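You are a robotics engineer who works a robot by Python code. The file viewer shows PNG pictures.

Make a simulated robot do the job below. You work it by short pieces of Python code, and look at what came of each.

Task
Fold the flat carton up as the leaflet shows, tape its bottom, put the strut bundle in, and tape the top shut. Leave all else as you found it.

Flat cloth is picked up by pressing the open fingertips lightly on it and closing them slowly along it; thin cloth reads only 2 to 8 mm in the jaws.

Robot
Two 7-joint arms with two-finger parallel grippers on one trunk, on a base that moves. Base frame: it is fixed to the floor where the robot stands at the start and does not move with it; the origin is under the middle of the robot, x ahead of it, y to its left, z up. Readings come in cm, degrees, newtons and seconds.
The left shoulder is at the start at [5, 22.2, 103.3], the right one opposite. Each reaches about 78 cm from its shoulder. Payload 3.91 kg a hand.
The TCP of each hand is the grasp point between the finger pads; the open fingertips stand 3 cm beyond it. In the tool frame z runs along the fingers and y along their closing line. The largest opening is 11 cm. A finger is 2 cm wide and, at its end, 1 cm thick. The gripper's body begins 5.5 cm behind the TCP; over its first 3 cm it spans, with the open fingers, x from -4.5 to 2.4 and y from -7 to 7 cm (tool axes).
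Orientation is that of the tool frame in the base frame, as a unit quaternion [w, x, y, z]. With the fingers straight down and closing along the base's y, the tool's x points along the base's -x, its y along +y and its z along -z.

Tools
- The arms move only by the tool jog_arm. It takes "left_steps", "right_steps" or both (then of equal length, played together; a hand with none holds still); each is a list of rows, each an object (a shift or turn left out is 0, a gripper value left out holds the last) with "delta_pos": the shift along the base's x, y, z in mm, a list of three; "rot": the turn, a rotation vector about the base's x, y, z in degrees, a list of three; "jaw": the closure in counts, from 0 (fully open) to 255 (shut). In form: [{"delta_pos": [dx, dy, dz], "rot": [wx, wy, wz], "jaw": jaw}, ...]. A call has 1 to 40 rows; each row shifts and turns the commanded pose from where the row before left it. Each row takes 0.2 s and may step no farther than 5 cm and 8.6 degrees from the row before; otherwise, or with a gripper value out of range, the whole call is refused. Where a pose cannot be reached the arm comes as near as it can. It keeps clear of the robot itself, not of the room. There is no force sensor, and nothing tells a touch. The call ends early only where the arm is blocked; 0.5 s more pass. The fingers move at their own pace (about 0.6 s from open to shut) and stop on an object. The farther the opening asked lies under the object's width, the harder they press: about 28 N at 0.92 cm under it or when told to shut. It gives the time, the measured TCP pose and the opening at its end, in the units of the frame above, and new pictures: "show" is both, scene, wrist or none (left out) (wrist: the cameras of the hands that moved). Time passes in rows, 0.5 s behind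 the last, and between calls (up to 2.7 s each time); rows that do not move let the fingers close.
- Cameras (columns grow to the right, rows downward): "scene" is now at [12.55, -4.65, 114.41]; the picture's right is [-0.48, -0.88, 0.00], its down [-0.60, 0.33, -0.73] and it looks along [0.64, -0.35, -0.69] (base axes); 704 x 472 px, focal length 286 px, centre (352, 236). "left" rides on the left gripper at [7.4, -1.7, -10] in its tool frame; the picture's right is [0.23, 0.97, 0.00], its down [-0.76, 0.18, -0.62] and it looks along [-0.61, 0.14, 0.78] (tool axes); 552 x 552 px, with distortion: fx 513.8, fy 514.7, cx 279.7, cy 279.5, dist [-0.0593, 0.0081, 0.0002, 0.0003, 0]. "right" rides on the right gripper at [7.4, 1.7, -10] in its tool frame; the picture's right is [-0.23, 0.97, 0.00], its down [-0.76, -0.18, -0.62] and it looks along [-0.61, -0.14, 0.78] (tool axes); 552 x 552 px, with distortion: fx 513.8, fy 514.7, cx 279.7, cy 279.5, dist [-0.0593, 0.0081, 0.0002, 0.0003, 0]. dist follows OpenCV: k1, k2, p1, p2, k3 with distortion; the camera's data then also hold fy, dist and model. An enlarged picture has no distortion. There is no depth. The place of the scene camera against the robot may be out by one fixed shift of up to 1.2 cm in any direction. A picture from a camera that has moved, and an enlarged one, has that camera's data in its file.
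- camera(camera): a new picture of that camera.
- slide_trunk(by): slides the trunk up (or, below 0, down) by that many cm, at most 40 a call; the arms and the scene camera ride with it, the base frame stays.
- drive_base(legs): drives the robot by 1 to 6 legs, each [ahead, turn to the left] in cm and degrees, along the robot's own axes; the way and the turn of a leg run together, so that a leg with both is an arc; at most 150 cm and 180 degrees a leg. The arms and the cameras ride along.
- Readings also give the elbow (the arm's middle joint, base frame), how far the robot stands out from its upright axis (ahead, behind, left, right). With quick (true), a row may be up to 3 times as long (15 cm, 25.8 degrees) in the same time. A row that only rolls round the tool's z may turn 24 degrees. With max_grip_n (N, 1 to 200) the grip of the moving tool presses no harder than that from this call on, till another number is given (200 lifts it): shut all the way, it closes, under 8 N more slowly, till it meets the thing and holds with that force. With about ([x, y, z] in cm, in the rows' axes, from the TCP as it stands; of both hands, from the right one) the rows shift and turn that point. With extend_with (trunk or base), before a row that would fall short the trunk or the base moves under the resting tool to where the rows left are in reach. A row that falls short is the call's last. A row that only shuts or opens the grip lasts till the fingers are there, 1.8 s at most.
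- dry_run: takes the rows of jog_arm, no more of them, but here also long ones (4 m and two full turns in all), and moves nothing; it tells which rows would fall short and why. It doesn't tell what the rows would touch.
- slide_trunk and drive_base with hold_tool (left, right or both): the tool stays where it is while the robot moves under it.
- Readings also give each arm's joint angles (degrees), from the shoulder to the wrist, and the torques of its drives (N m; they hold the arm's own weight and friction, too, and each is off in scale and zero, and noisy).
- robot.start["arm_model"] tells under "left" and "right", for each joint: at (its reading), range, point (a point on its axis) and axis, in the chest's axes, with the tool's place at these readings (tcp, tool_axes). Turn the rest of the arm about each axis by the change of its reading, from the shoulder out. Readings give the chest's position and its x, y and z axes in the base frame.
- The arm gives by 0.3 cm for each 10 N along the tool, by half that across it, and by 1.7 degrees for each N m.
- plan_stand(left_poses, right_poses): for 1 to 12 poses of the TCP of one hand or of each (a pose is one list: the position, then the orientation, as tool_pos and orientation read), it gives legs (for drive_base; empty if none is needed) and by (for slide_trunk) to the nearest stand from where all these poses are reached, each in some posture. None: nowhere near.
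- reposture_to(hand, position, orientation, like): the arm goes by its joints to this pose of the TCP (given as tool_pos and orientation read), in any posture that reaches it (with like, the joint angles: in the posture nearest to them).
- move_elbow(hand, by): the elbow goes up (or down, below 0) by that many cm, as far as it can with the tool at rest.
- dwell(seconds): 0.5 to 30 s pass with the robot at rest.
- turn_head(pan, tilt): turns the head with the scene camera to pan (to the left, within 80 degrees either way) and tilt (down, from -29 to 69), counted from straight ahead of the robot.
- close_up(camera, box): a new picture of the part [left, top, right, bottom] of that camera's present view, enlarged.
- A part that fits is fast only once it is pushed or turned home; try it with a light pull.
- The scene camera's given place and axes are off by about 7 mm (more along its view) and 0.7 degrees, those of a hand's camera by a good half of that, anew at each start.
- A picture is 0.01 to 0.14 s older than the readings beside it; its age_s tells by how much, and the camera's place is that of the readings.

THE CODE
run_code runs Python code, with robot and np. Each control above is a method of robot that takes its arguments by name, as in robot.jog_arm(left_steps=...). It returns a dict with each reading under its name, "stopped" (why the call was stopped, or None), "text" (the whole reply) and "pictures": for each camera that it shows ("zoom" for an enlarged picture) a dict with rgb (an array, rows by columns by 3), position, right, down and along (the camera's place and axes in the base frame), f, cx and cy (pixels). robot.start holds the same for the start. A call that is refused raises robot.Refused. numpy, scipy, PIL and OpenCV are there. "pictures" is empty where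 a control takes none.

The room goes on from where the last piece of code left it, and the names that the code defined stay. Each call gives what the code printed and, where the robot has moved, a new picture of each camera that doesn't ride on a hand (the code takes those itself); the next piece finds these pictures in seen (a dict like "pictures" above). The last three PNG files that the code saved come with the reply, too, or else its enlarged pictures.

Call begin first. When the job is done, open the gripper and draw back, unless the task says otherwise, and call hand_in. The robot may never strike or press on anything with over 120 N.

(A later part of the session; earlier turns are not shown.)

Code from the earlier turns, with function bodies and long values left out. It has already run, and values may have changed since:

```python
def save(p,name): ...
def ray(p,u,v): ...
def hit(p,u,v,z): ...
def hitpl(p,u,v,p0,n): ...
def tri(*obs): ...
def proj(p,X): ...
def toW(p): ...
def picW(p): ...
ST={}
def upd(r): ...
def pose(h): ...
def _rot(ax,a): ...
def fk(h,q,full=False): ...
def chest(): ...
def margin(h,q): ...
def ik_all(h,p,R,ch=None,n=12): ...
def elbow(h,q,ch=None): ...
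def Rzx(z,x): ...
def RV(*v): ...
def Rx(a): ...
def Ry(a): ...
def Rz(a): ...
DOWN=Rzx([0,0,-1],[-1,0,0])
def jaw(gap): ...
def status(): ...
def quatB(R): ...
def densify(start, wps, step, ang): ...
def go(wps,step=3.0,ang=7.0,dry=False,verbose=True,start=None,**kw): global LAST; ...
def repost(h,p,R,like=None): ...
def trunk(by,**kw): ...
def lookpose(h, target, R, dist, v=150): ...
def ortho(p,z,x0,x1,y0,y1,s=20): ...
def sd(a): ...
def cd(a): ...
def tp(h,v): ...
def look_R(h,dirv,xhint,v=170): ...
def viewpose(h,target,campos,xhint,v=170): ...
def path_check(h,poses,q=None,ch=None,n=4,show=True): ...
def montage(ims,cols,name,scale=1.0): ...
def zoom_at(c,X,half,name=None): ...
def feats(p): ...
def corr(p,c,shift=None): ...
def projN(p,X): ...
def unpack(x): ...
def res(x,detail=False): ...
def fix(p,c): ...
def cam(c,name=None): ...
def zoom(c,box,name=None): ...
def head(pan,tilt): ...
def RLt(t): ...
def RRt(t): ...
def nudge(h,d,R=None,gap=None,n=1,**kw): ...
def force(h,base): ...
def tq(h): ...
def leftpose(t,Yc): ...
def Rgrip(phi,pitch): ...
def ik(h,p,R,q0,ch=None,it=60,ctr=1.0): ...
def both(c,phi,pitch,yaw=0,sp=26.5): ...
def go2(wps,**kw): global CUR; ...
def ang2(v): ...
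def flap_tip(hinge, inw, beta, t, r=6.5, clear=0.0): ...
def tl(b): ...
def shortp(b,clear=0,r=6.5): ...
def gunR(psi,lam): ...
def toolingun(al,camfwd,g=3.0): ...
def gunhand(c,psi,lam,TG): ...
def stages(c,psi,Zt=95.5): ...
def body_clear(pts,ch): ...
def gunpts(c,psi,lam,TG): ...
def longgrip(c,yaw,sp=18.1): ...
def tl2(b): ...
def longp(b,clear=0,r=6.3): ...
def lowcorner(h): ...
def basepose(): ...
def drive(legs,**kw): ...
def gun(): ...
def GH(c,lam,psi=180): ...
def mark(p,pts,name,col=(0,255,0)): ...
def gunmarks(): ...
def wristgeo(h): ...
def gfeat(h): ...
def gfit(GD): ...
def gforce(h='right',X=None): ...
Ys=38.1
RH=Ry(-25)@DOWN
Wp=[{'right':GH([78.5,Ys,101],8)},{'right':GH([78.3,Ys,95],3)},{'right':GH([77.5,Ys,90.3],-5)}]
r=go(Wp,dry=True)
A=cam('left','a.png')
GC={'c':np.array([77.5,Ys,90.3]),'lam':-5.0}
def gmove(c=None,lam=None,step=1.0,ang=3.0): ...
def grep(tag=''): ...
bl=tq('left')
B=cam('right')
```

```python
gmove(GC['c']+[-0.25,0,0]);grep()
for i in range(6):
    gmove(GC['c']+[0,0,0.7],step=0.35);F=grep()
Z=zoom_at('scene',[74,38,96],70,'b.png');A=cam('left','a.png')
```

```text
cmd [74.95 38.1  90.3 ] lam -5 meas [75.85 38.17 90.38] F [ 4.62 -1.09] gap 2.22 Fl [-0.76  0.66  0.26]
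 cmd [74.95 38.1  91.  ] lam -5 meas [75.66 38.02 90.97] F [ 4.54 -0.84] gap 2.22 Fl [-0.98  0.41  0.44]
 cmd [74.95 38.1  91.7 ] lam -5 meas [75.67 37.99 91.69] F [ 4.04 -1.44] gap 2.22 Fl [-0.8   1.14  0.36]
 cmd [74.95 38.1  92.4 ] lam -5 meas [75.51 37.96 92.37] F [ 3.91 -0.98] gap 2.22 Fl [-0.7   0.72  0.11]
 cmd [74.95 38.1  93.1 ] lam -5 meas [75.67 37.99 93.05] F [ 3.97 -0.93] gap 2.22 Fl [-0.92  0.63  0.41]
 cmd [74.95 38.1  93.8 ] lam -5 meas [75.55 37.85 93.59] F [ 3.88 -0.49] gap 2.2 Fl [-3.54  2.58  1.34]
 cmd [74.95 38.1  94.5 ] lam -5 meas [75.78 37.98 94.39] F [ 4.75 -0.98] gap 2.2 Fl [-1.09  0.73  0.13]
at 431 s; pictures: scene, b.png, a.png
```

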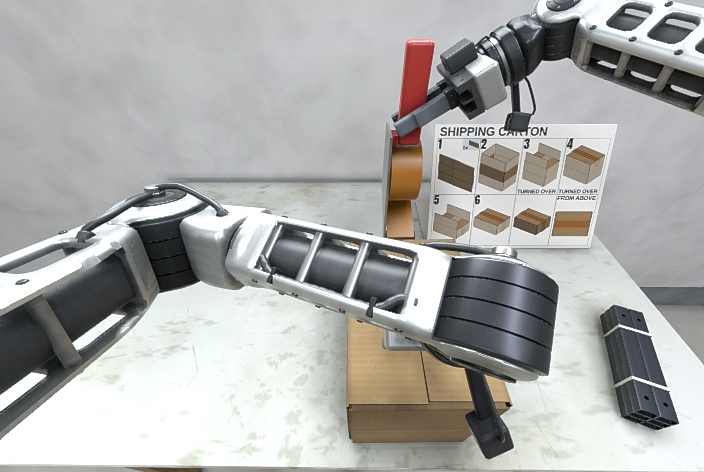

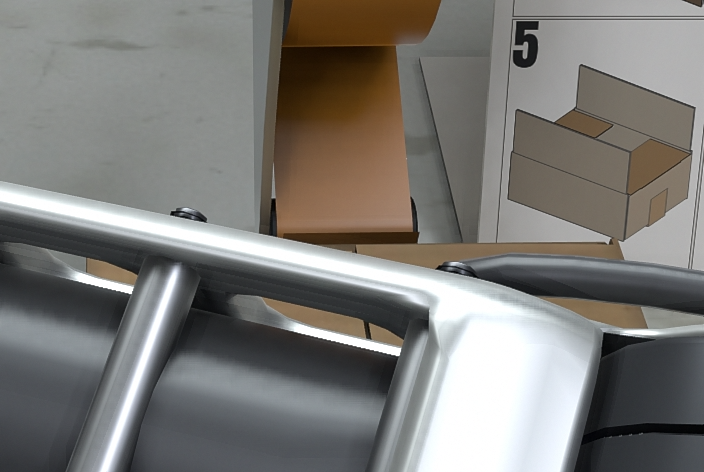

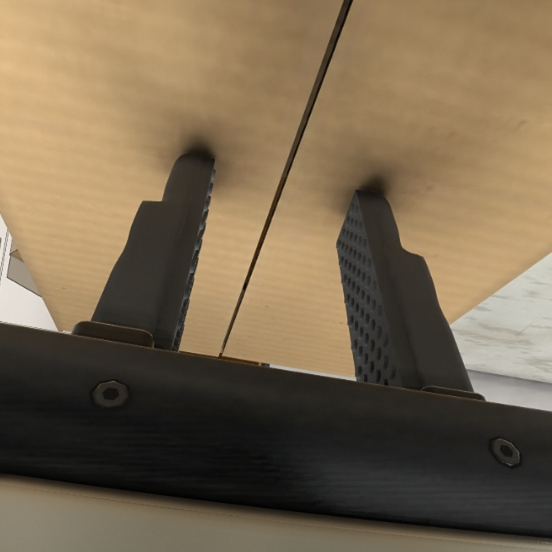

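```python
for c in([74.95,Ys,95.1],[74.85,Ys,95.6],[74.55,Ys,96.0],[74.1,Ys,96.2],[73.5,Ys,96.2],[72.7,Ys,96.15]):
    gmove(c,step=0.3);F=grep()
Z=zoom_at('scene',[74,38,96],70,'b.png');A=cam('left','a.png')
```

```text
cmd [74.95 38.1  95.1 ] lam -5 meas [75.68 38.06 95.05] F [ 4.21 -0.54] gap 2.2 Fl [-1.19  1.1   0.06]
 cmd [74.85 38.1  95.6 ] lam -5 meas [75.23 38.14 95.8 ] F [3.53 2.32] gap 2.2 Fl [-0.23  0.52 -0.43]
 cmd [74.55 38.1  96.  ] lam -5 meas [74.79 37.95 96.3 ] F [3.22 1.28] gap 2.23 Fl [-1.08  1.03  0.93]
 cmd [74.1 38.1 96.2] lam -5 meas [73.85 38.02 96.46] F [0.39 2.72] gap 2.19 Fl [-0.18  1.04  0.74]
 cmd [73.5 38.1 96.2] lam -5 meas [73.18 38.12 96.41] F [0.53 5.35] gap 2.2 Fl [-1.08  0.86  1.7 ]
 cmd [72.7  38.1  96.15] lam -5 meas [72.49 38.21 96.52] F [0.89 8.37] gap 2.2 Fl [ 0.19  0.86 -0.02]
at 436 s; pictures: scene, b.png, a.png
```

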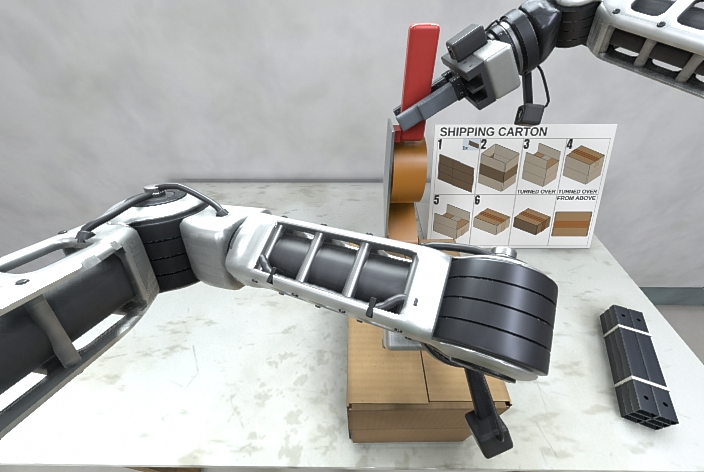

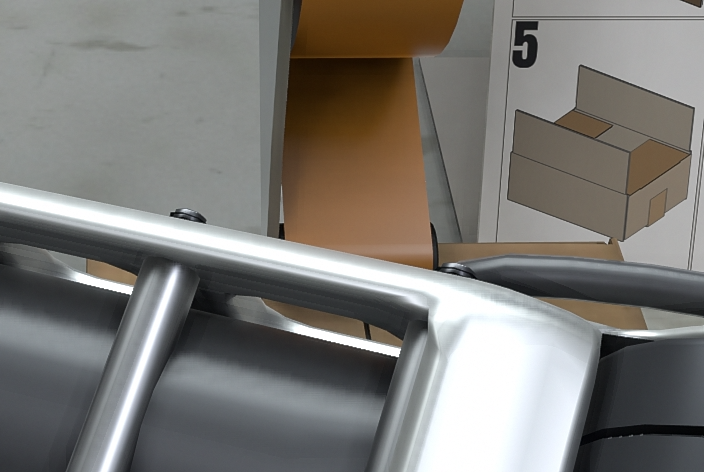

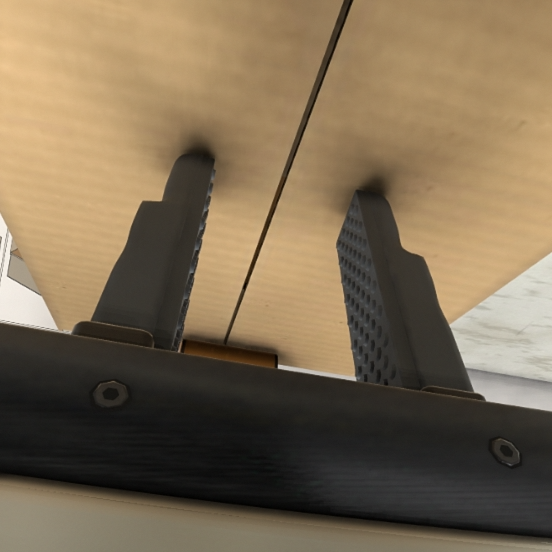

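```python
def roll_to(x1,lam1=None,Ft=7.0,dx=1.5,zmin=95.7,zmax=97.0):
    x0=GC['c'][0];l0=GC['lam'];lam1=l0 if lam1 is None else lam1;n=int(np.ceil(abs(x1-x0)/dx));F=gforce()
    for k in range(1,n+1):
        z=np.clip(GC['c'][2]+np.clip((F[2]-Ft)*0.02,-0.1,0.12),zmin,zmax)
        if not gmove([x0+(x1-x0)*k/n,GC['c'][1],z],l0+(lam1-l0)*k/n,step=0.5): break
        F=grep()
        if abs(F[0])>7: break
roll_to(63)
Z=zoom_at('scene',[68,38,96],90,'b.png');A=cam('left','a.png')
```

```text
cmd [71.31 38.1  96.18] lam -5 meas [71.26 38.21 96.36] F [0.78 7.34] gap 2.2 Fl [ 0.55  0.94 -0.67]
 cmd [69.93 38.1  96.18] lam -5 meas [69.82 38.15 96.5 ] F [0.51 6.72] gap 2.2 Fl [0.02 0.23 0.21]
 cmd [68.54 38.1  96.18] lam -5 meas [68.39 38.08 96.45] F [0.37 5.31] gap 2.2 Fl [-0.45  0.13  0.46]
 cmd [67.16 38.1  96.14] lam -5 meas [66.99 38.22 96.44] F [0.76 7.75] gap 2.2 Fl [ 0.54  0.36 -1.  ]
 cmd [65.77 38.1  96.16] lam -5 meas [65.68 38.16 96.43] F [0.53 6.72] gap 2.2 Fl [-0.02  1.06  0.75]
 cmd [64.39 38.1  96.15] lam -5 meas [64.25 38.15 96.54] F [0.4  5.72] gap 2.2 Fl [-0.19  0.41  0.62]
 cmd [63.   38.1  96.13] lam -5 meas [62.88 38.33 96.37] F [0.96 8.35] gap 2.2 Fl [0.14 0.73 0.36]
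at 442 s; pictures: scene, b.png, a.png
```

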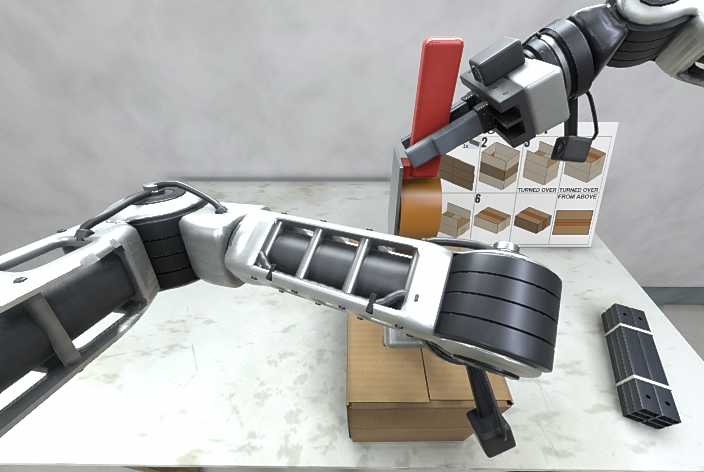

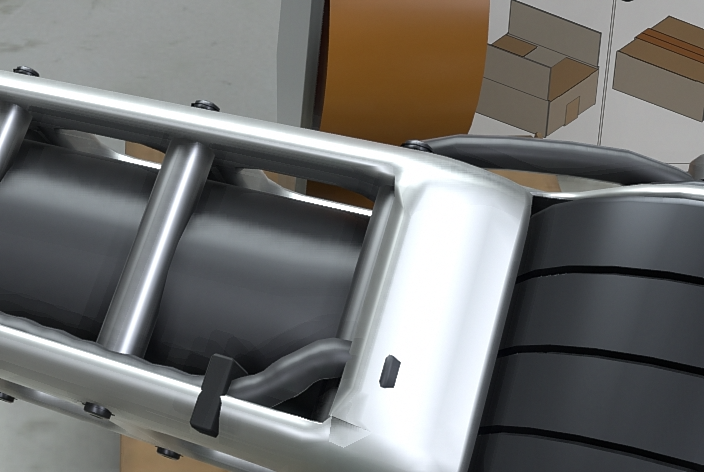

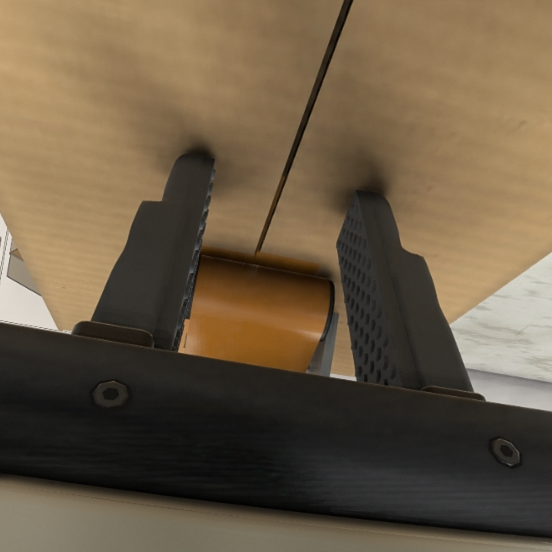

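```python
nudge('left',[-0.5,0,1.5],n=4);grep()
go([{'left':([54.5,42,103],RH)},{'left':([56,54,104],Rz(-45)@RH)},{'left':([66,54,101],RLt(35),8)}],ang=6);grep()
A=cam('left','a.png');Z=zoom_at('scene',[66,38,96],110,'b.png')
```

```text
cmd [63.   38.1  96.13] lam -5 meas [62.83 38.35 96.4 ] F [0.66 8.86] gap 2.2 Fl [ -0.45  -0.19 -12.87]
left p [ 55.46  51.57 103.67] err [-10.54  -2.43   2.67] aerr 54.2 gap 4.0 q [ 95  34 -94 144  66 -79  76]
 cmd [63.   38.1  96.13] lam -5 meas [62.79 38.41 96.43] F [-0.02  9.91] gap 2.2 Fl [ -1.32  -2.15 -10.66]
at 446 s; pictures: scene, a.png, b.png
```

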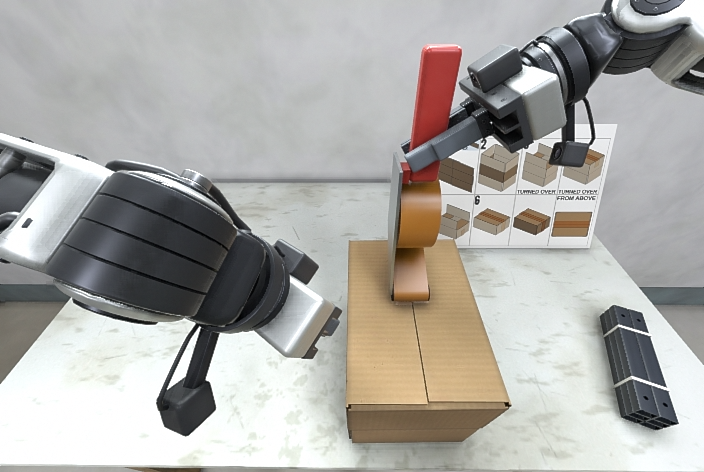

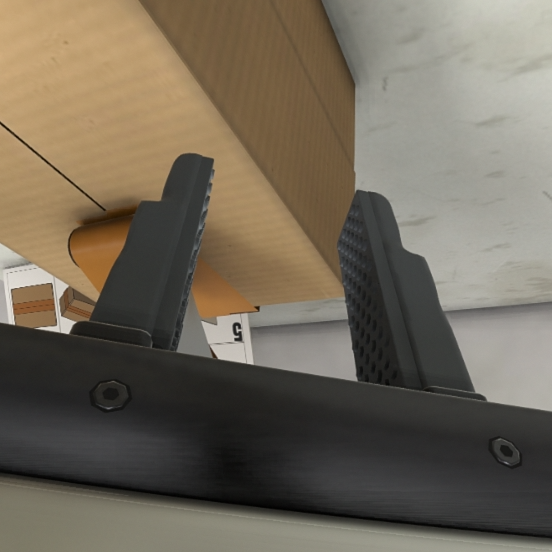

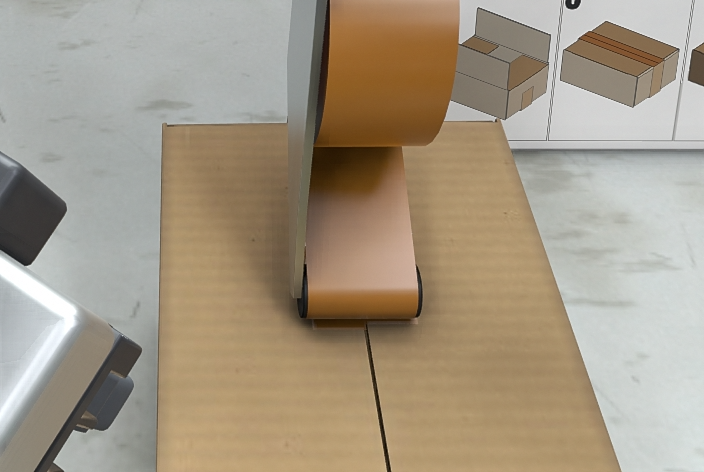

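```python
print([l for l in LAST['text'].split('\n') if not any(l.startswith(k) for k in('left_','right_','time','chest','head','trunk','robot','stands'))], list(LAST.keys()))
Wp=[{'left':([66,54,104],Rz(-45)@RH)},{'left':([76,54,103],RLt(35),11)},{'left':([82,48,98],Rz(-25)@RLt(40))}]
path_check('left',[pose('left')]+[w['left'][:2] for w in Wp])
r=go(Wp,dry=True)
```

```text
['left hand out of reach, approached as far as the arm can: row 9 (row 9: joint 4 at its end (1 is at the shoulder); short by 0.8 cm and 3.0 degrees)', "left joints allow a turn about the tool's z of: [360.0, -110.0]"] ['stopped', 'text', 'time_s', 'left_tool_pos', 'left_orientation', 'left_finger_gap', 'left_joint angles', 'left_joint torques', 'left_elbow', 'left hand out of reach, approached as far as the arm can', 'right_tool_pos', 'right_orientation', 'right_finger_gap', 'right_joint angles', 'right_joint torques', 'right_elbow', "left joints allow a turn about the tool's z of", 'trunk travel left (down, up)', 'robot x, y, heading', 'stands out', 'chest position', 'chest axes', 'head pan, tilt', 'pictures']
[ 55.46  51.57 103.67] [ 0.34 -0.25 -0.91] [ 100.   33. -100.  144.   67.  -75.   79.] err 0.2 elb [ 56.86  83.68 125.47]
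[ 66.  54. 104.] [ 0.3  -0.3  -0.91] [ 95.  42. -95. 125.  76. -67.  41.] err 0.0 elb [ 54.37  87.88 122.86]
[ 76.  54. 103.] [-0.   -0.57 -0.82] [ 82.  37. -82.  87. 107. -66. -45.] err 0.0 elb [ 55.86  85.57 117.72]
[82. 48. 98.] [-0.27 -0.58 -0.77] [ 79.   4. -81.  30. 117. -86. -93.] err 0.0 elb [ 60.43  69.5  115.71]
every row is in reach
at 446 s; pictures: scene
```

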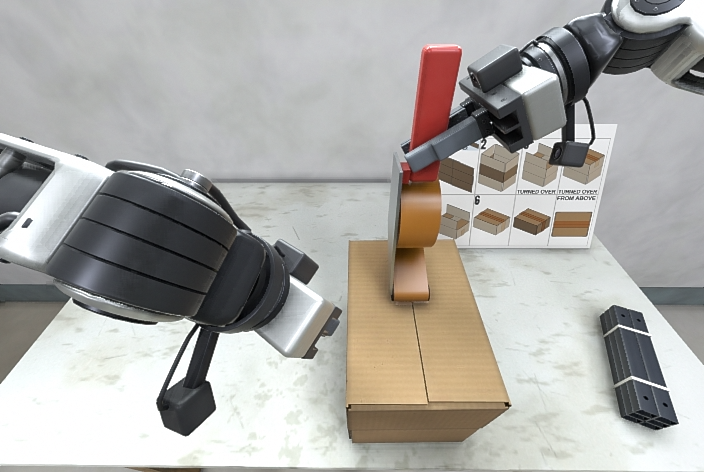

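```python
def upd(r):
    odd=[l for l in r['text'].split('\n') if any(k in l for k in('out of reach','blocked','short','stopped','bump'))]
    if odd and not r.get('stopped'): r['stopped']='; '.join(odd)
    for k,v in r.items():
        if k not in('pictures','text'): ST[k]=v
    return r
go(Wp[:2]);A1=cam('left')
go({'left':([81,49,101],Rz(-25)@RLt(30))});A2=cam('left')
montage([A1['rgb'],A2['rgb']],2,'a.png');grep()
```

```text
left p [ 76.29  53.99 102.94] err [ 0.29 -0.01 -0.06] aerr 0.5 gap 11.01 q [ 83  37 -85  86 109 -65 -46]
left p [ 81.13  49.26 101.05] err [0.13 0.26 0.05] aerr 0.3 gap 11.01 q [ 83  11 -84  47 111 -84 -81]
 cmd [63.   38.1  96.13] lam -5 meas [62.82 38.48 96.43] F [ 0.47 10.69] gap 2.2 Fl [-2.34 -6.07 -9.88]
at 450 s; pictures: scene, a.png
```

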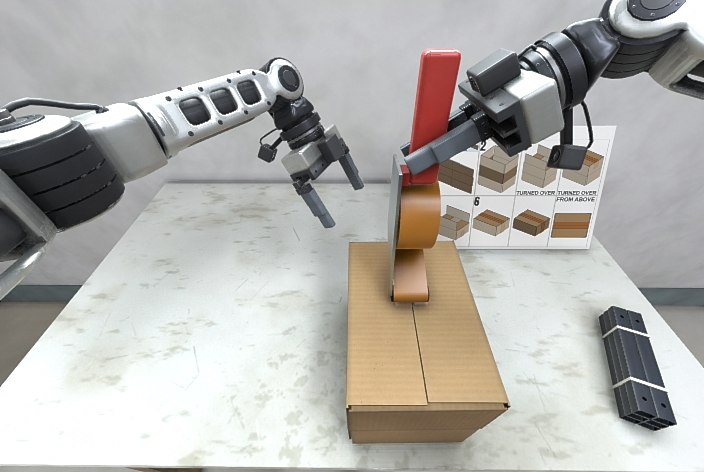

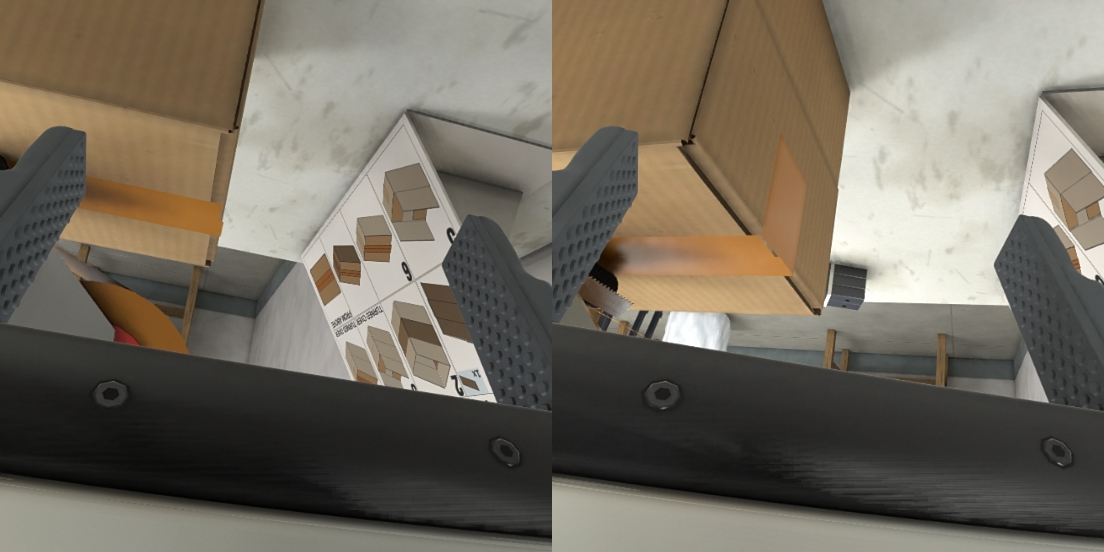

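```python
Z=zoom('left',[130,120,310,300],'a.png')
print([hitpl(A2,*uv,[74.8,0,0],[1,0,0]) for uv in[(230,135),(255,187),(213,228),(240,272)]])
```

```text
[array([74.8 , 40.24, 89.3 ]), array([74.8 , 35.45, 89.39]), array([74.8 , 40.17, 94.81]), array([74.8 , 35.71, 95.13])]
at 450 s; pictures: a.png
```

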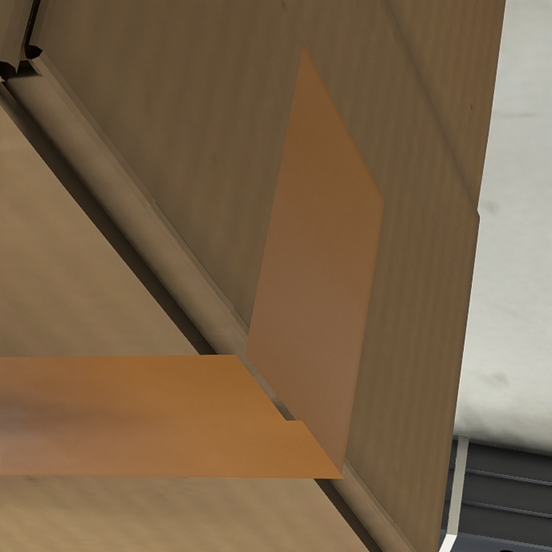

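```python
go({'left':([76,54,103],RLt(35),0)},verbose=False)
gmove(GC['c']+[0,0,0.12]);grep()
drive([[-14,0]],hold_tool='right');grep()
RHo=Ry(-20)@RLt(30)
def holdpose(X,Y,Zt,R):
    low=min((R@np.array([sx,sy,3]) for sx in(1,-1) for sy in(1,-1)),key=lambda x:x[2])
    return np.array([X,Y,Zt])-low,R
hp=holdpose(58,44.2,95.2,RHo);print(hp[0])
go({'left':(hp[0]+[0,1,3],RHo)},verbose=False);go({'left':(hp[0]+[0,0,0.8],RHo)});bl=tq('left')
def press(h,base,Ft,d=(0,0,-0.2),nmax=12):
    d=np.array(d,float)
    for i in range(nmax):
        nudge(h,d);F=force(h,base)
        if -F@d/np.linalg.norm(d)>Ft: break
    print(h,pose(h)[0],F);return F
press('left',bl,8);grep()
```

```text
cmd [63.   38.1  96.25] lam -5 meas [62.79 38.39 96.44] F [0.45 9.91] gap 2.2 Fl [-1.51 -6.05 -8.77]
base [12.5 46.9 -0.1] None
 cmd [63.   38.1  96.25] lam -5 meas [63.07 38.14 96.46] F [-0.59  8.4 ] gap 2.2 Fl [-1.24 -6.82 -9.56]
[57.88 44.83 98.45]
left p [57.88 45.04 99.38] err [0.   0.21 0.13] aerr 0.2 gap 0.0 q [ 83  29 -96 106  68 -50 -12]
left [57.86 44.79 98.34] [ 1.82 -4.81  9.45]
 cmd [63.   38.1  96.25] lam -5 meas [62.88 38.14 96.53] F [-0.17 -0.5 ] gap 2.2 Fl [ 1.82 -4.81  9.45]
at 462 s; pictures: scene
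```

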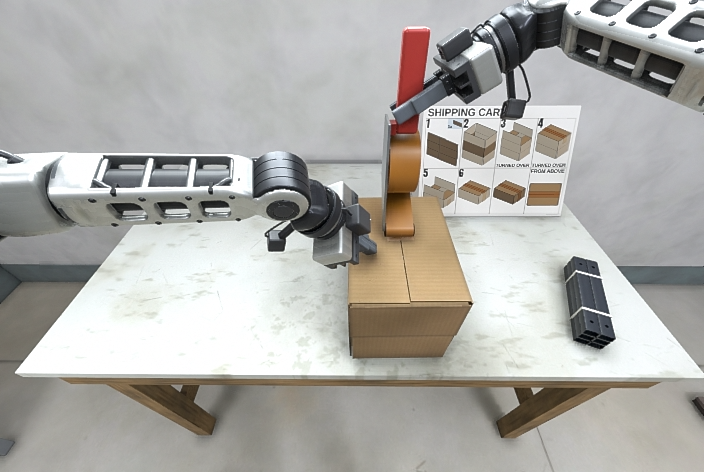

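```python
def gpress(Ft=7,d=(0,0,-0.15),nmax=8):
    d=np.array(d,float)
    for i in range(nmax):
        if -gforce()@d/np.linalg.norm(d)>Ft-1: break
        gmove(GC['c']+d);grep()
gpress()
roll_to(56,8,Ft=7,zmin=95.3)
roll_to(50.5,22,Ft=6,zmin=95.0)
status()
Z=zoom_at('scene',[58,38,96],110,'b.png')
```

```text
cmd [63.  38.1 96.1] lam -5 meas [62.95 38.09 96.55] F [0.07 2.4 ] gap 2.2 Fl [ 1.94 -5.98  9.1 ]
 cmd [63.   38.1  95.95] lam -5 meas [62.9  38.1  96.48] F [0.59 5.51] gap 2.2 Fl [ 1.85 -5.    9.71]
 cmd [63.  38.1 95.8] lam -5 meas [62.88 38.19 96.47] F [1.18 9.99] gap 2.2 Fl [ 1.49 -5.01  9.98]
 cmd [61.6  38.1  95.86] lam -2 meas [61.47 38.2  96.54] F [1.08 8.94] gap 2.2 Fl [ 3.5  -7.43  7.81]
 cmd [60.2 38.1 95.9] lam 0 meas [60.06 38.2  96.44] F [ 0.71 10.04] gap 2.2 Fl [ 2.1  -5.61  9.25]
 cmd [58.8  38.1  95.96] lam 3 meas [58.8  38.26 96.54] F [ 0.98 10.34] gap 2.2 Fl [ 2.78 -6.02  8.92]
 cmd [57.4  38.1  96.02] lam 5 meas [57.51 38.23 96.5 ] F [ 1.11 10.46] gap 2.2 Fl [ 3.1  -6.42  8.05]
 cmd [56.   38.1  96.09] lam 8 meas [56.25 38.25 96.47] F [0.43 8.7 ] gap 2.2 Fl [ 2.25 -5.19  9.57]
 cmd [54.62 38.1  96.15] lam 12 meas [55.01 38.12 96.53] F [0.52 9.02] gap 2.2 Fl [ 2.48 -5.5   9.09]
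 cmd [53.25 38.1  96.21] lam 15 meas [53.34 38.04 96.45] F [-0.04  5.63] gap 2.2 Fl [ 2.56 -6.18  8.48]
 cmd [51.88 38.1  96.2 ] lam 18 meas [52.34 38.17 96.52] F [0.73 6.52] gap 2.2 Fl [ 2.27 -5.46  9.29]
 cmd [50.5  38.1  96.21] lam 22 meas [50.88 38.09 96.48] F [0.93 8.08] gap 2.2 Fl [ 2.52 -5.43  9.42]
left p [57.84 44.81 98.33] z [ 0.31 -0.51 -0.8 ] x [ 0.18  0.86 -0.47] gap 0.0 q [ 82  29 -97 106  65 -48 -11] tq [ 4.68 -0.86 -0.01  0.59  0.47 -1.41 -0.01]
right p [ 46.26  37.84 116.84] z [ 0.2   0.84 -0.5 ] x [ 0.31 -0.54 -0.78] gap 2.2 q [ 96  72 -85 136 116 -38 -45] tq [ 4.32 -0.12  3.24  0.08  0.47 -0.21  0.42]
t 475.9 chest [ 12.33  47.01 121.73] stopped None
at 476 s; pictures: scene, b.png
```

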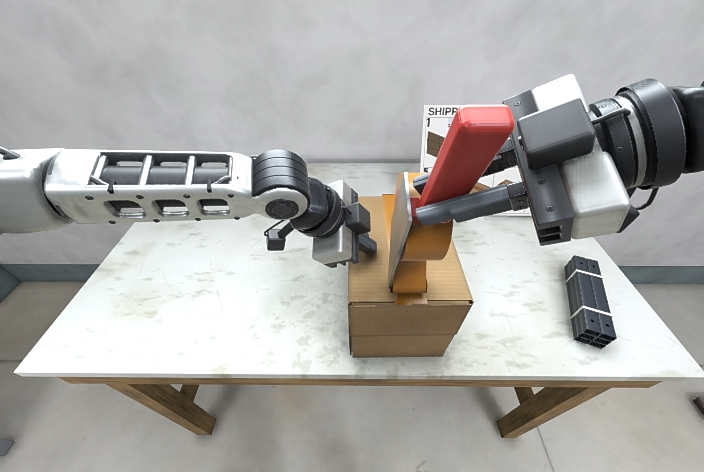

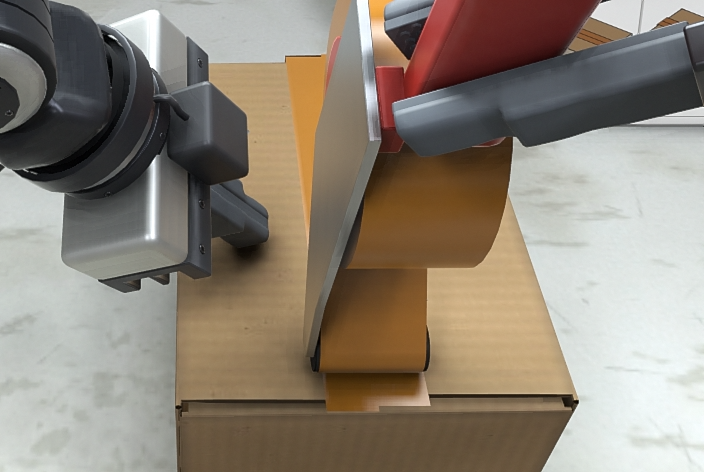

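```python
drive([[-15,0]],hold_tool='both');grep();status()
Wp=[{'right':GH([49.5,Ys,96.2],45)},{'right':GH([47.6,Ys,95],65)},{'right':GH([47.6,Ys,88],68)},{'right':GH([47.6,Ys,88],30)}]
go(Wp,dry=True)
```

```text
base [-2.7 47.  -0.4] None
 cmd [50.5  38.1  96.21] lam 22 meas [50.45 38.12 96.4 ] F [-0.   8.4] gap 2.2 Fl [11.86 -6.37  5.06]
left p [57.92 44.84 98.3 ] z [ 0.31 -0.51 -0.8 ] x [ 0.18  0.86 -0.47] gap 0.0 q [ 79  14 -88  61  90 -48 -51] tq [ 5.44 -1.73 -0.02  1.91  0.4  -2.21  0.09]
right p [ 45.98  37.96 116.79] z [ 0.2   0.84 -0.51] x [ 0.3  -0.55 -0.78] gap 2.2 q [ 88  53 -80 101 125 -48 -65] tq [ 9.26 -0.13  4.65 -0.15  0.29 -0.15  0.23]
t 479.7 chest [ -2.92  47.1  122.52] stopped None
every row is in reach
at 480 s; pictures: scene
```

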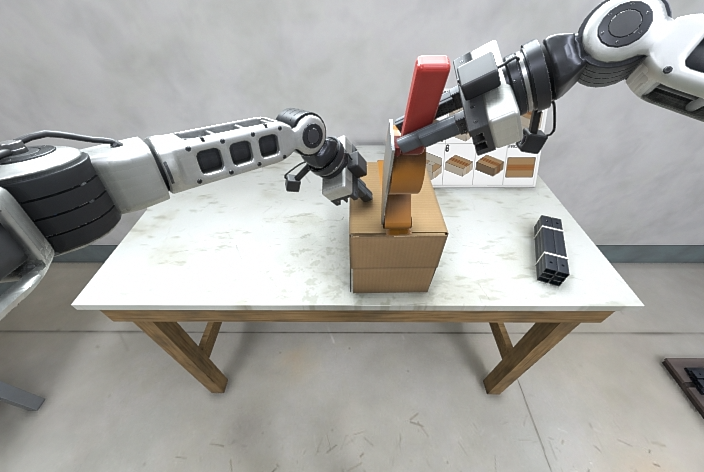

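```python
bl=tq('left')
for lam in (30,38,46,54,62):
    F=gforce();z=GC['c'][2]+np.clip((F[2]-4.5)*0.04,-0.2,0.1)
    gmove([GC['c'][0]-0.2,Ys,z],lam);grep()
```

```text
cmd [50.3  38.1  96.31] lam 30 meas [50.2  37.98 96.6 ] F [0.01 0.65] gap 2.2 Fl [-12.21   6.64  -4.53]
 cmd [50.1  38.1  96.16] lam 38 meas [50.16 37.96 96.57] F [0.19 4.24] gap 2.2 Fl [-11.53   6.72  -4.1 ]
 cmd [49.9  38.1  96.15] lam 46 meas [50.05 38.11 96.64] F [-0.25  5.78] gap 2.2 Fl [-10.75   5.84  -4.92]
 cmd [49.7 38.1 96.2] lam 54 meas [49.85 37.96 96.58] F [-0.6   4.78] gap 2.2 Fl [-11.14   6.21  -4.24]
 cmd [49.5  38.1  96.21] lam 62 meas [49.65 37.87 96.57] F [-0.1  3. ] gap 2.2 Fl [-11.06   5.52  -4.77]
at 488 s; pictures: scene
```

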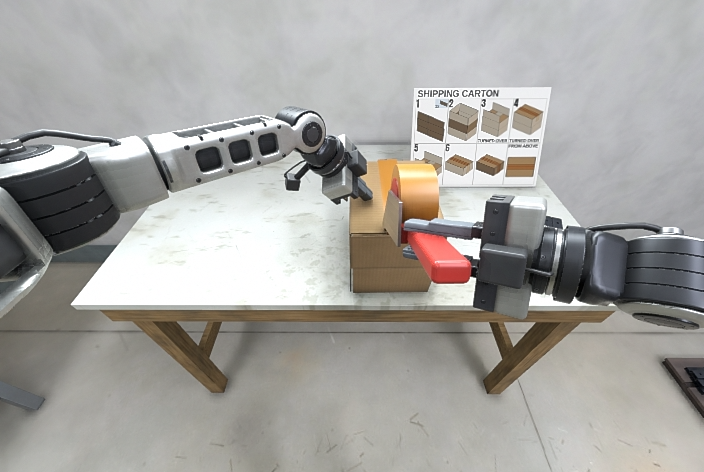

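```python
bl=tq('left');press('left',bl,8);grep()
gpress(4.5,nmax=5)
z0=GC['c'][2]
for c in([48.9,Ys,z0-0.05],[48.3,Ys,z0-0.3],[47.8,Ys,z0-0.7],[47.45,Ys,z0-1.2],[47.3,Ys,z0-1.8],[47.3,Ys,z0-2.4]):
    gmove(c,GC['lam']+0.5,step=0.3);F=grep()
Z=zoom_at('scene',[50,38,94],70,'b.png')
```

```text
left [57.85 44.66 98.26] [-0.43 -1.17 10.21]
 cmd [49.5  38.1  96.21] lam 62 meas [49.41 37.74 96.47] F [0.23 2.9 ] gap 2.2 Fl [-0.43 -1.17 10.21]
 cmd [49.5  38.1  96.06] lam 62 meas [49.51 37.82 96.64] F [-0.09  3.82] gap 2.2 Fl [ 1.09 -2.24  9.15]
 cmd [48.9  38.1  96.01] lam 62 meas [48.95 37.94 96.55] F [0.24 5.27] gap 2.2 Fl [ 0.86 -2.14  9.61]
 cmd [48.3  38.1  95.76] lam 63 meas [48.33 38.   96.4 ] F [-0.85  6.3 ] gap 2.2 Fl [ 1.78 -2.44  8.93]
 cmd [47.8  38.1  95.36] lam 64 meas [47.57 38.05 95.75] F [-3.72  6.23] gap 2.2 Fl [ 2.44 -3.36  8.34]
 cmd [47.45 38.1  94.86] lam 64 meas [47.06 38.14 94.43] F [-0.74 -0.67] gap 2.2 Fl [ 1.24 -2.82  8.72]
 cmd [47.3  38.1  94.26] lam 64 meas [47.14 37.99 93.96] F [-0.57 -0.69] gap 2.2 Fl [ 1.58 -2.77  9.09]
 cmd [47.3  38.1  93.66] lam 65 meas [46.91 37.99 93.56] F [-1.16 -0.81] gap 2.2 Fl [ 1.3  -2.75  9.25]
at 497 s; pictures: scene, b.png
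```

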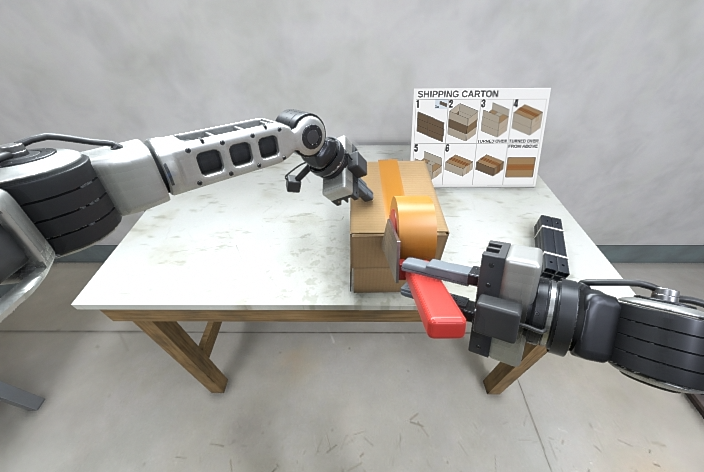

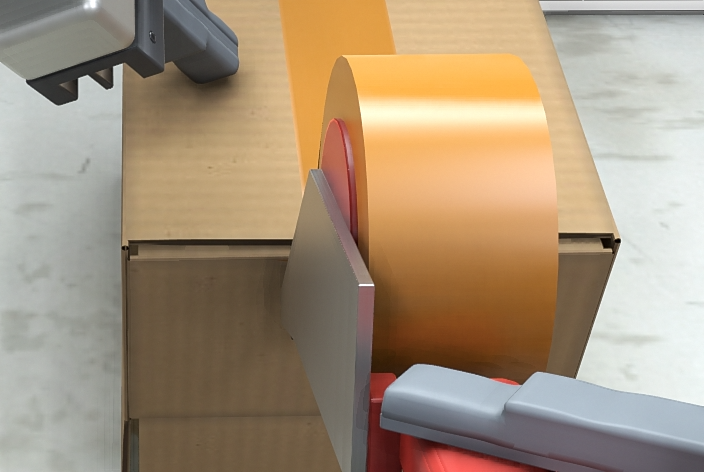

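```python
gpress(6,d=(0.15,0,0),nmax=8)
F=gforce()
while GC['c'][2]>88.6:
    gmove(GC['c']+[np.clip((6+F[0])*0.025,-0.12,0.15),0,-0.75],step=0.4);F=grep()
Z=zoom_at('scene',[50,38,92],70,'b.png')
```

```text
cmd [47.45 38.1  93.66] lam 65 meas [47.03 38.03 93.47] F [-3.83 -0.17] gap 2.2 Fl [ 1.61 -2.6   9.01]
 cmd [47.6  38.1  93.66] lam 65 meas [47.04 38.03 93.44] F [-4.63  0.1 ] gap 2.2 Fl [ 2.44 -3.59  8.48]
 cmd [47.75 38.1  93.66] lam 65 meas [47.15 37.95 93.35] F [-5.38  0.54] gap 2.2 Fl [ 2.94 -4.25  8.28]
 cmd [47.77 38.1  92.91] lam 65 meas [47.13 38.09 92.81] F [-6.14  0.57] gap 2.2 Fl [ 4.04 -4.23  8.35]
 cmd [47.76 38.1  92.16] lam 65 meas [47.06 38.07 91.96] F [-5.31 -0.06] gap 2.2 Fl [ 4.11 -4.69  7.89]
 cmd [47.78 38.1  91.41] lam 65 meas [47.16 38.1  91.31] F [-3.92 -0.08] gap 2.2 Fl [ 4.48 -4.53  7.73]
 cmd [47.83 38.1  90.66] lam 65 meas [47.08 38.   90.62] F [-4.51  0.34] gap 2.2 Fl [ 4.25 -4.55  8.49]
 cmd [47.87 38.1  89.91] lam 65 meas [47.09 38.09 89.7 ] F [-5.61  0.36] gap 2.16 Fl [ 4.83 -4.8   8.05]
 cmd [47.88 38.1  89.16] lam 65 meas [47.12 37.98 88.88] F [-5.81 -0.03] gap 2.16 Fl [ 4.27 -4.11  8.32]
 cmd [47.88 38.1  88.41] lam 65 meas [47.34 37.9  88.04] F [-5.98  0.19] gap 2.22 Fl [ 4.96 -4.78  8.22]
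at 503 s; pictures: scene, b.png
```

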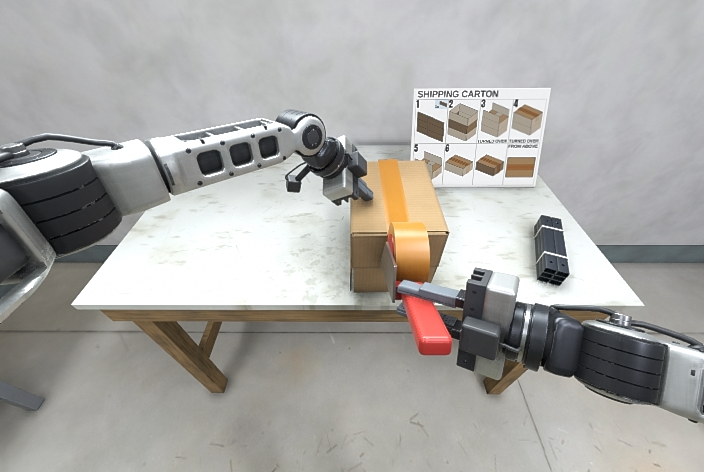

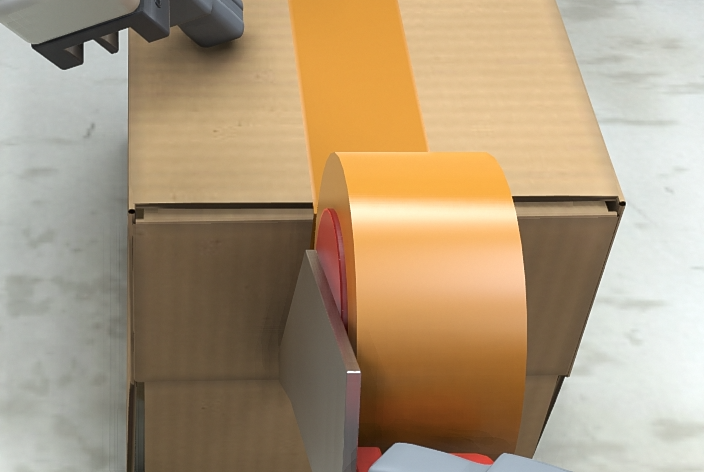

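```python
def bladeX(l): return max(1.2,-1.04*sd(l)+2.56*cd(l))
for lam in (60,55,50,46,43,40,37,35):
    F=gforce();dx=np.clip((5.5+F[0])*0.03,-0.15,0.15)-(bladeX(lam)-bladeX(GC['lam']))
    gmove(GC['c']+[dx,0,0.02],lam,ang=2);grep()
Z=zoom_at('scene',[50,38,92],70,'b.png')
```

```text
cmd [47.87 38.1  88.43] lam 60 meas [47.21 37.95 88.15] F [-2.93 -0.83] gap 2.22 Fl [ 4.8 -4.8  7.6]
 cmd [47.95 38.1  88.45] lam 55 meas [47.34 38.02 88.12] F [-3.47  0.16] gap 2.22 Fl [ 3.64 -4.29  9.16]
 cmd [48.01 38.1  88.47] lam 50 meas [47.4  38.23 88.25] F [-3.45 -0.08] gap 2.22 Fl [ 4.25 -4.64  8.03]
 cmd [48.07 38.1  88.49] lam 46 meas [47.28 38.24 88.5 ] F [-2.56  0.39] gap 2.22 Fl [ 4.92 -4.9   7.82]
 cmd [48.16 38.1  88.51] lam 43 meas [47.16 38.42 88.52] F [-4.25  1.33] gap 2.22 Fl [ 7.65 -3.79  6.74]
 cmd [48.1  38.1  88.53] lam 40 meas [47.   38.3  88.74] F [-6.17  4.51] gap 2.23 Fl [ 9.24 -4.21  6.44]
 cmd [47.95 38.1  88.55] lam 37 meas [46.87 38.62 88.97] F [-7.77 11.81] gap 2.3 Fl [ 8.99 -4.02  7.03]
 cmd [47.8  38.1  88.57] lam 35 meas [46.67 38.6  89.02] F [-8.36 11.61] gap 2.31 Fl [ 9.31 -4.99  6.76]
at 510 s; pictures: scene, b.png
```

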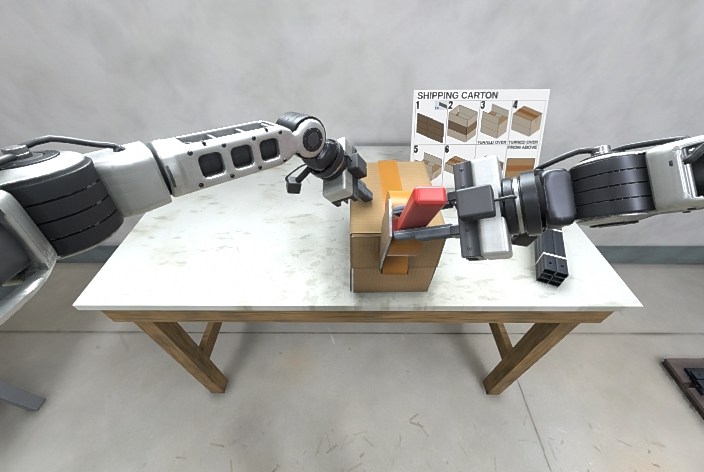

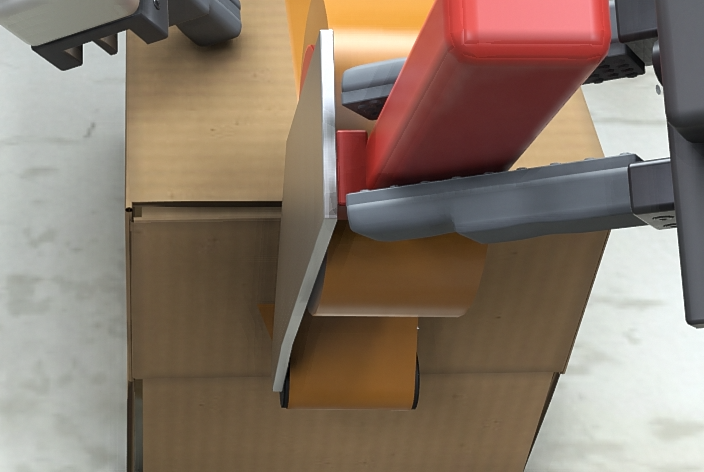

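```python
gmove([47.6,Ys,88.5],42,ang=2);grep()
gmove([46.6,Ys,88.5]);grep()
gmove([45.0,Ys,88.5]);grep()
Z=zoom_at('scene',[48,38,91],55,'b.png')
```

```text
cmd [47.6 38.1 88.5] lam 42 meas [47.36 38.   88.8 ] F [-0.64  0.13] gap 2.29 Fl [ 8.29 -5.27  6.85]
 cmd [46.6 38.1 88.5] lam 42 meas [46.66 37.94 88.73] F [ 0.27 -0.82] gap 2.19 Fl [ 7.57 -5.    7.59]
 cmd [45.  38.1 88.5] lam 42 meas [45.02 37.89 88.88] F [ 0.55 -0.95] gap 2.19 Fl [ 7.46 -5.35  7.33]
at 513 s; pictures: scene, b.png
```

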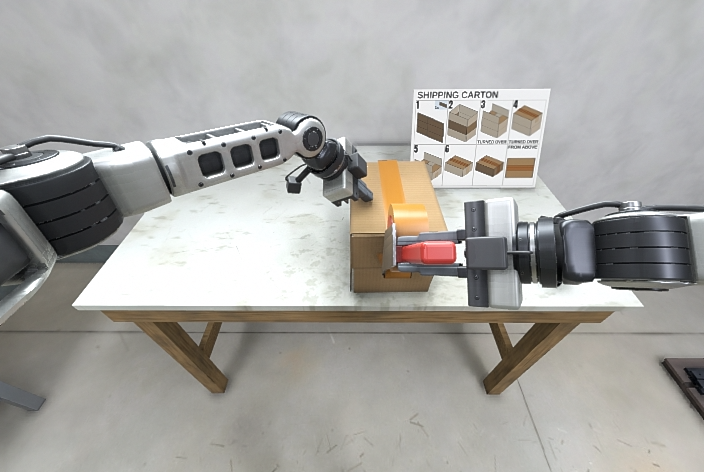

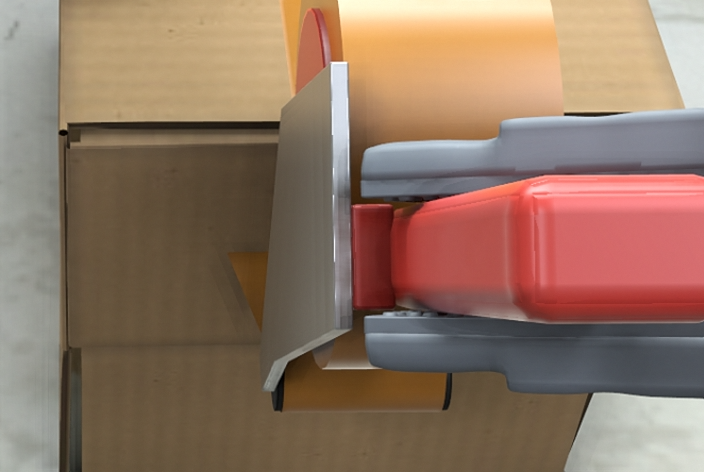

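```python
nudge('left',[0,0,1.5],n=3)
go([{'left':([56,52,103],RHo,11)},{'left':([45,54,98],RLt(30))},{'left':([44,51,93],RLt(38))}])
A=cam('left','a.png');Z=zoom_at('left',[47,38,90],110,'b.png')
```

```text
left p [44.03 51.28 93.05] err [0.03 0.28 0.05] aerr 0.3 gap 10.99 q [ 69  36 -86  90 100 -52 -47]
at 516 s; pictures: scene, a.png, b.png
```

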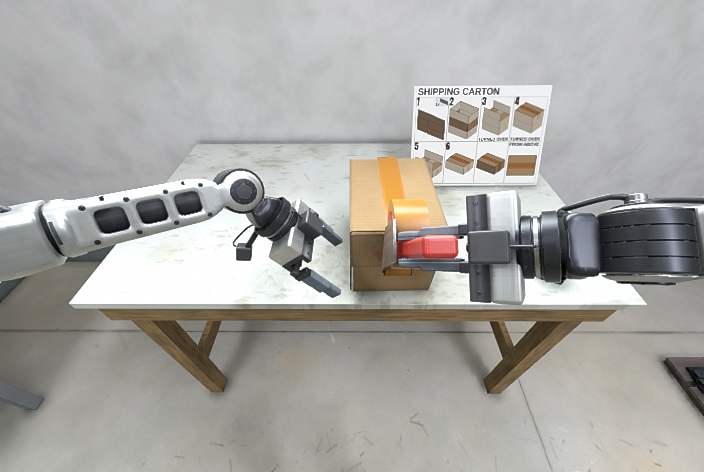

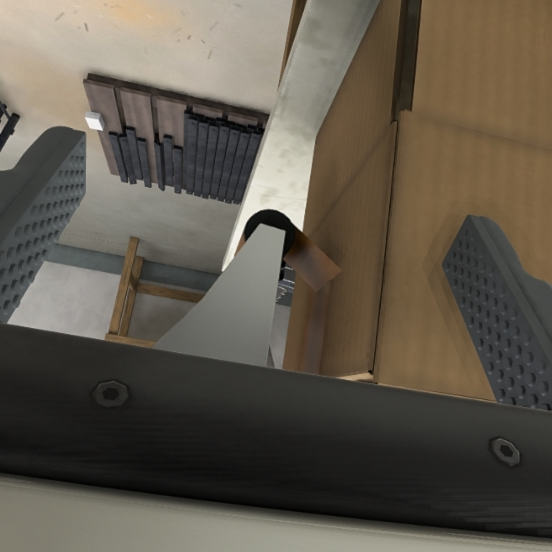

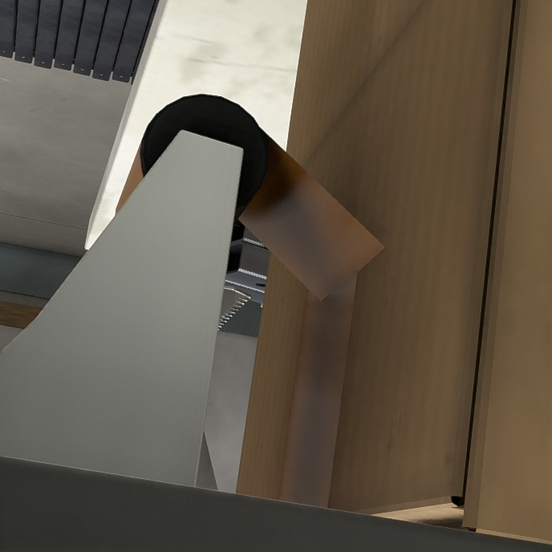

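```python
Zs=Z
print('anchor',hitpl(Zs,384,247,[48.2,0,0],[1,0,0]),hitpl(Zs,324,301,[48.2,0,0],[1,0,0]))
print('wall tape',hitpl(Zs,357,272,[48.3,0,0],[1,0,0]),hitpl(Zs,329,507,[48.3,0,0],[1,0,0]),hitpl(Zs,283,500,[48.3,0,0],[1,0,0]))
O,G=gun();print(O,'roller face',hitpl(Zs,205,155,O+G[:,2]*-2.65,G[:,2]))
go({'left':([45.5,55,98],RLt(48))})
A=cam('left');mark(A,gunmarks()+[O+G@np.array([-10.5+5.3*cd(a),6.1+5.3*sd(a),-2.4]) for a in range(0,360,20)],'a.png')
Z=zoom_at('left',[46,38,94],130,'b.png')
```

```text
anchor [48.2  41.68 90.03] [48.2  37.4  90.18]
wall tape [48.3  39.53 90.  ] [48.3  39.67 94.6 ] [48.3  35.53 94.28]
[45.08 37.91 88.71] roller face [44.86 40.56 88.6 ]
left p [45.42 54.76 98.02] err [-0.08 -0.24  0.02] aerr 0.2 gap 10.99 q [ 68  43 -79  90 114 -54 -59]
at 517 s; pictures: scene, a.png, b.png
```

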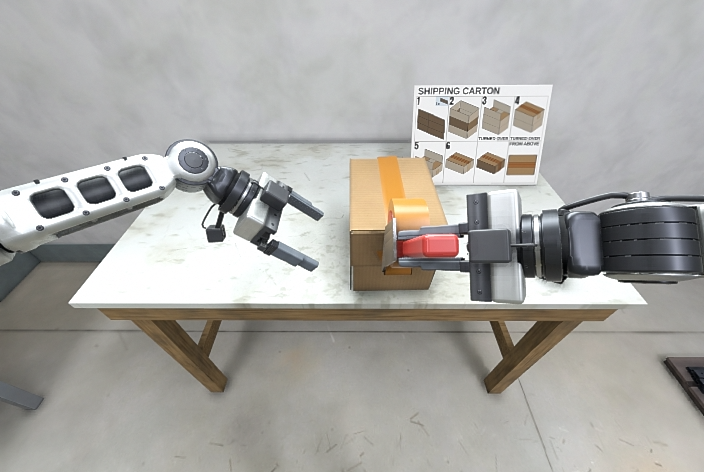

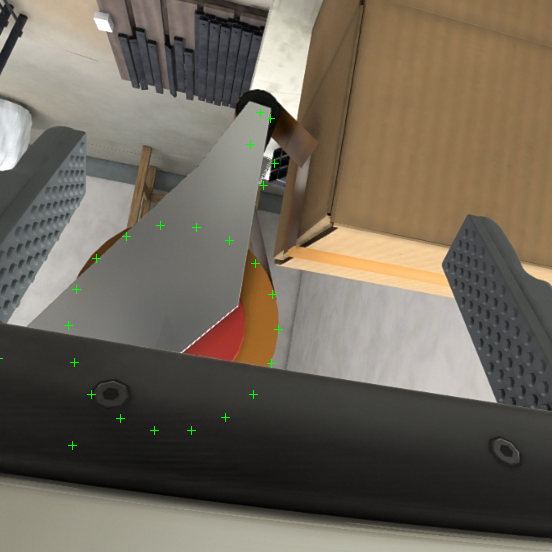

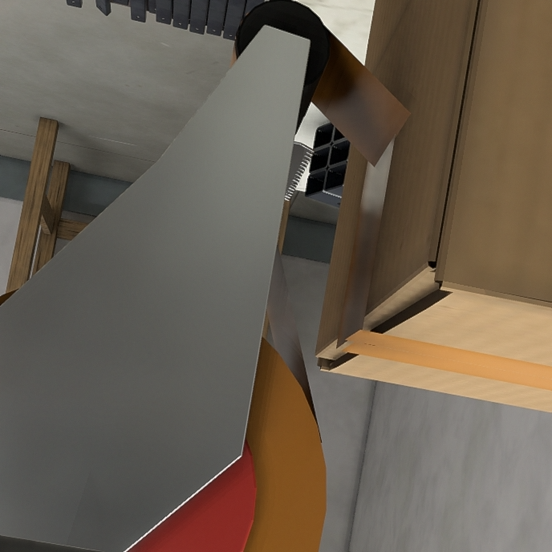

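```python
go({'left':([45.5,53,94.5],RLt(42))},verbose=False)
ims=[]
def side(): 
    z=zoom_at('left',[47,39,91],120);ims.append(z['rgb']);return z
gmove([46.0,Ys,87.1],42,step=0.4);grep();side()
gmove([46.6,Ys,87.1],41,step=0.3);grep();side()
gmove([47.0,Ys,87.1],40,step=0.3);grep();side()
montage(ims,3,'a.png',0.75)
```

```text
cmd [46.  38.1 87.1] lam 42 meas [45.99 38.01 87.27] F [-0.11 -0.14] gap 2.19 Fl [ 1.59 -0.11 -3.01]
 cmd [46.6 38.1 87.1] lam 41 meas [46.77 38.04 87.35] F [ 0.05 -0.15] gap 2.19 Fl [ 1.49  0.03 -3.37]
 cmd [47.  38.1 87.1] lam 40 meas [46.99 37.74 87.16] F [-0.29 -0.31] gap 2.19 Fl [ 1.43 -0.21 -3.47]
at 523 s; pictures: scene, a.png
```

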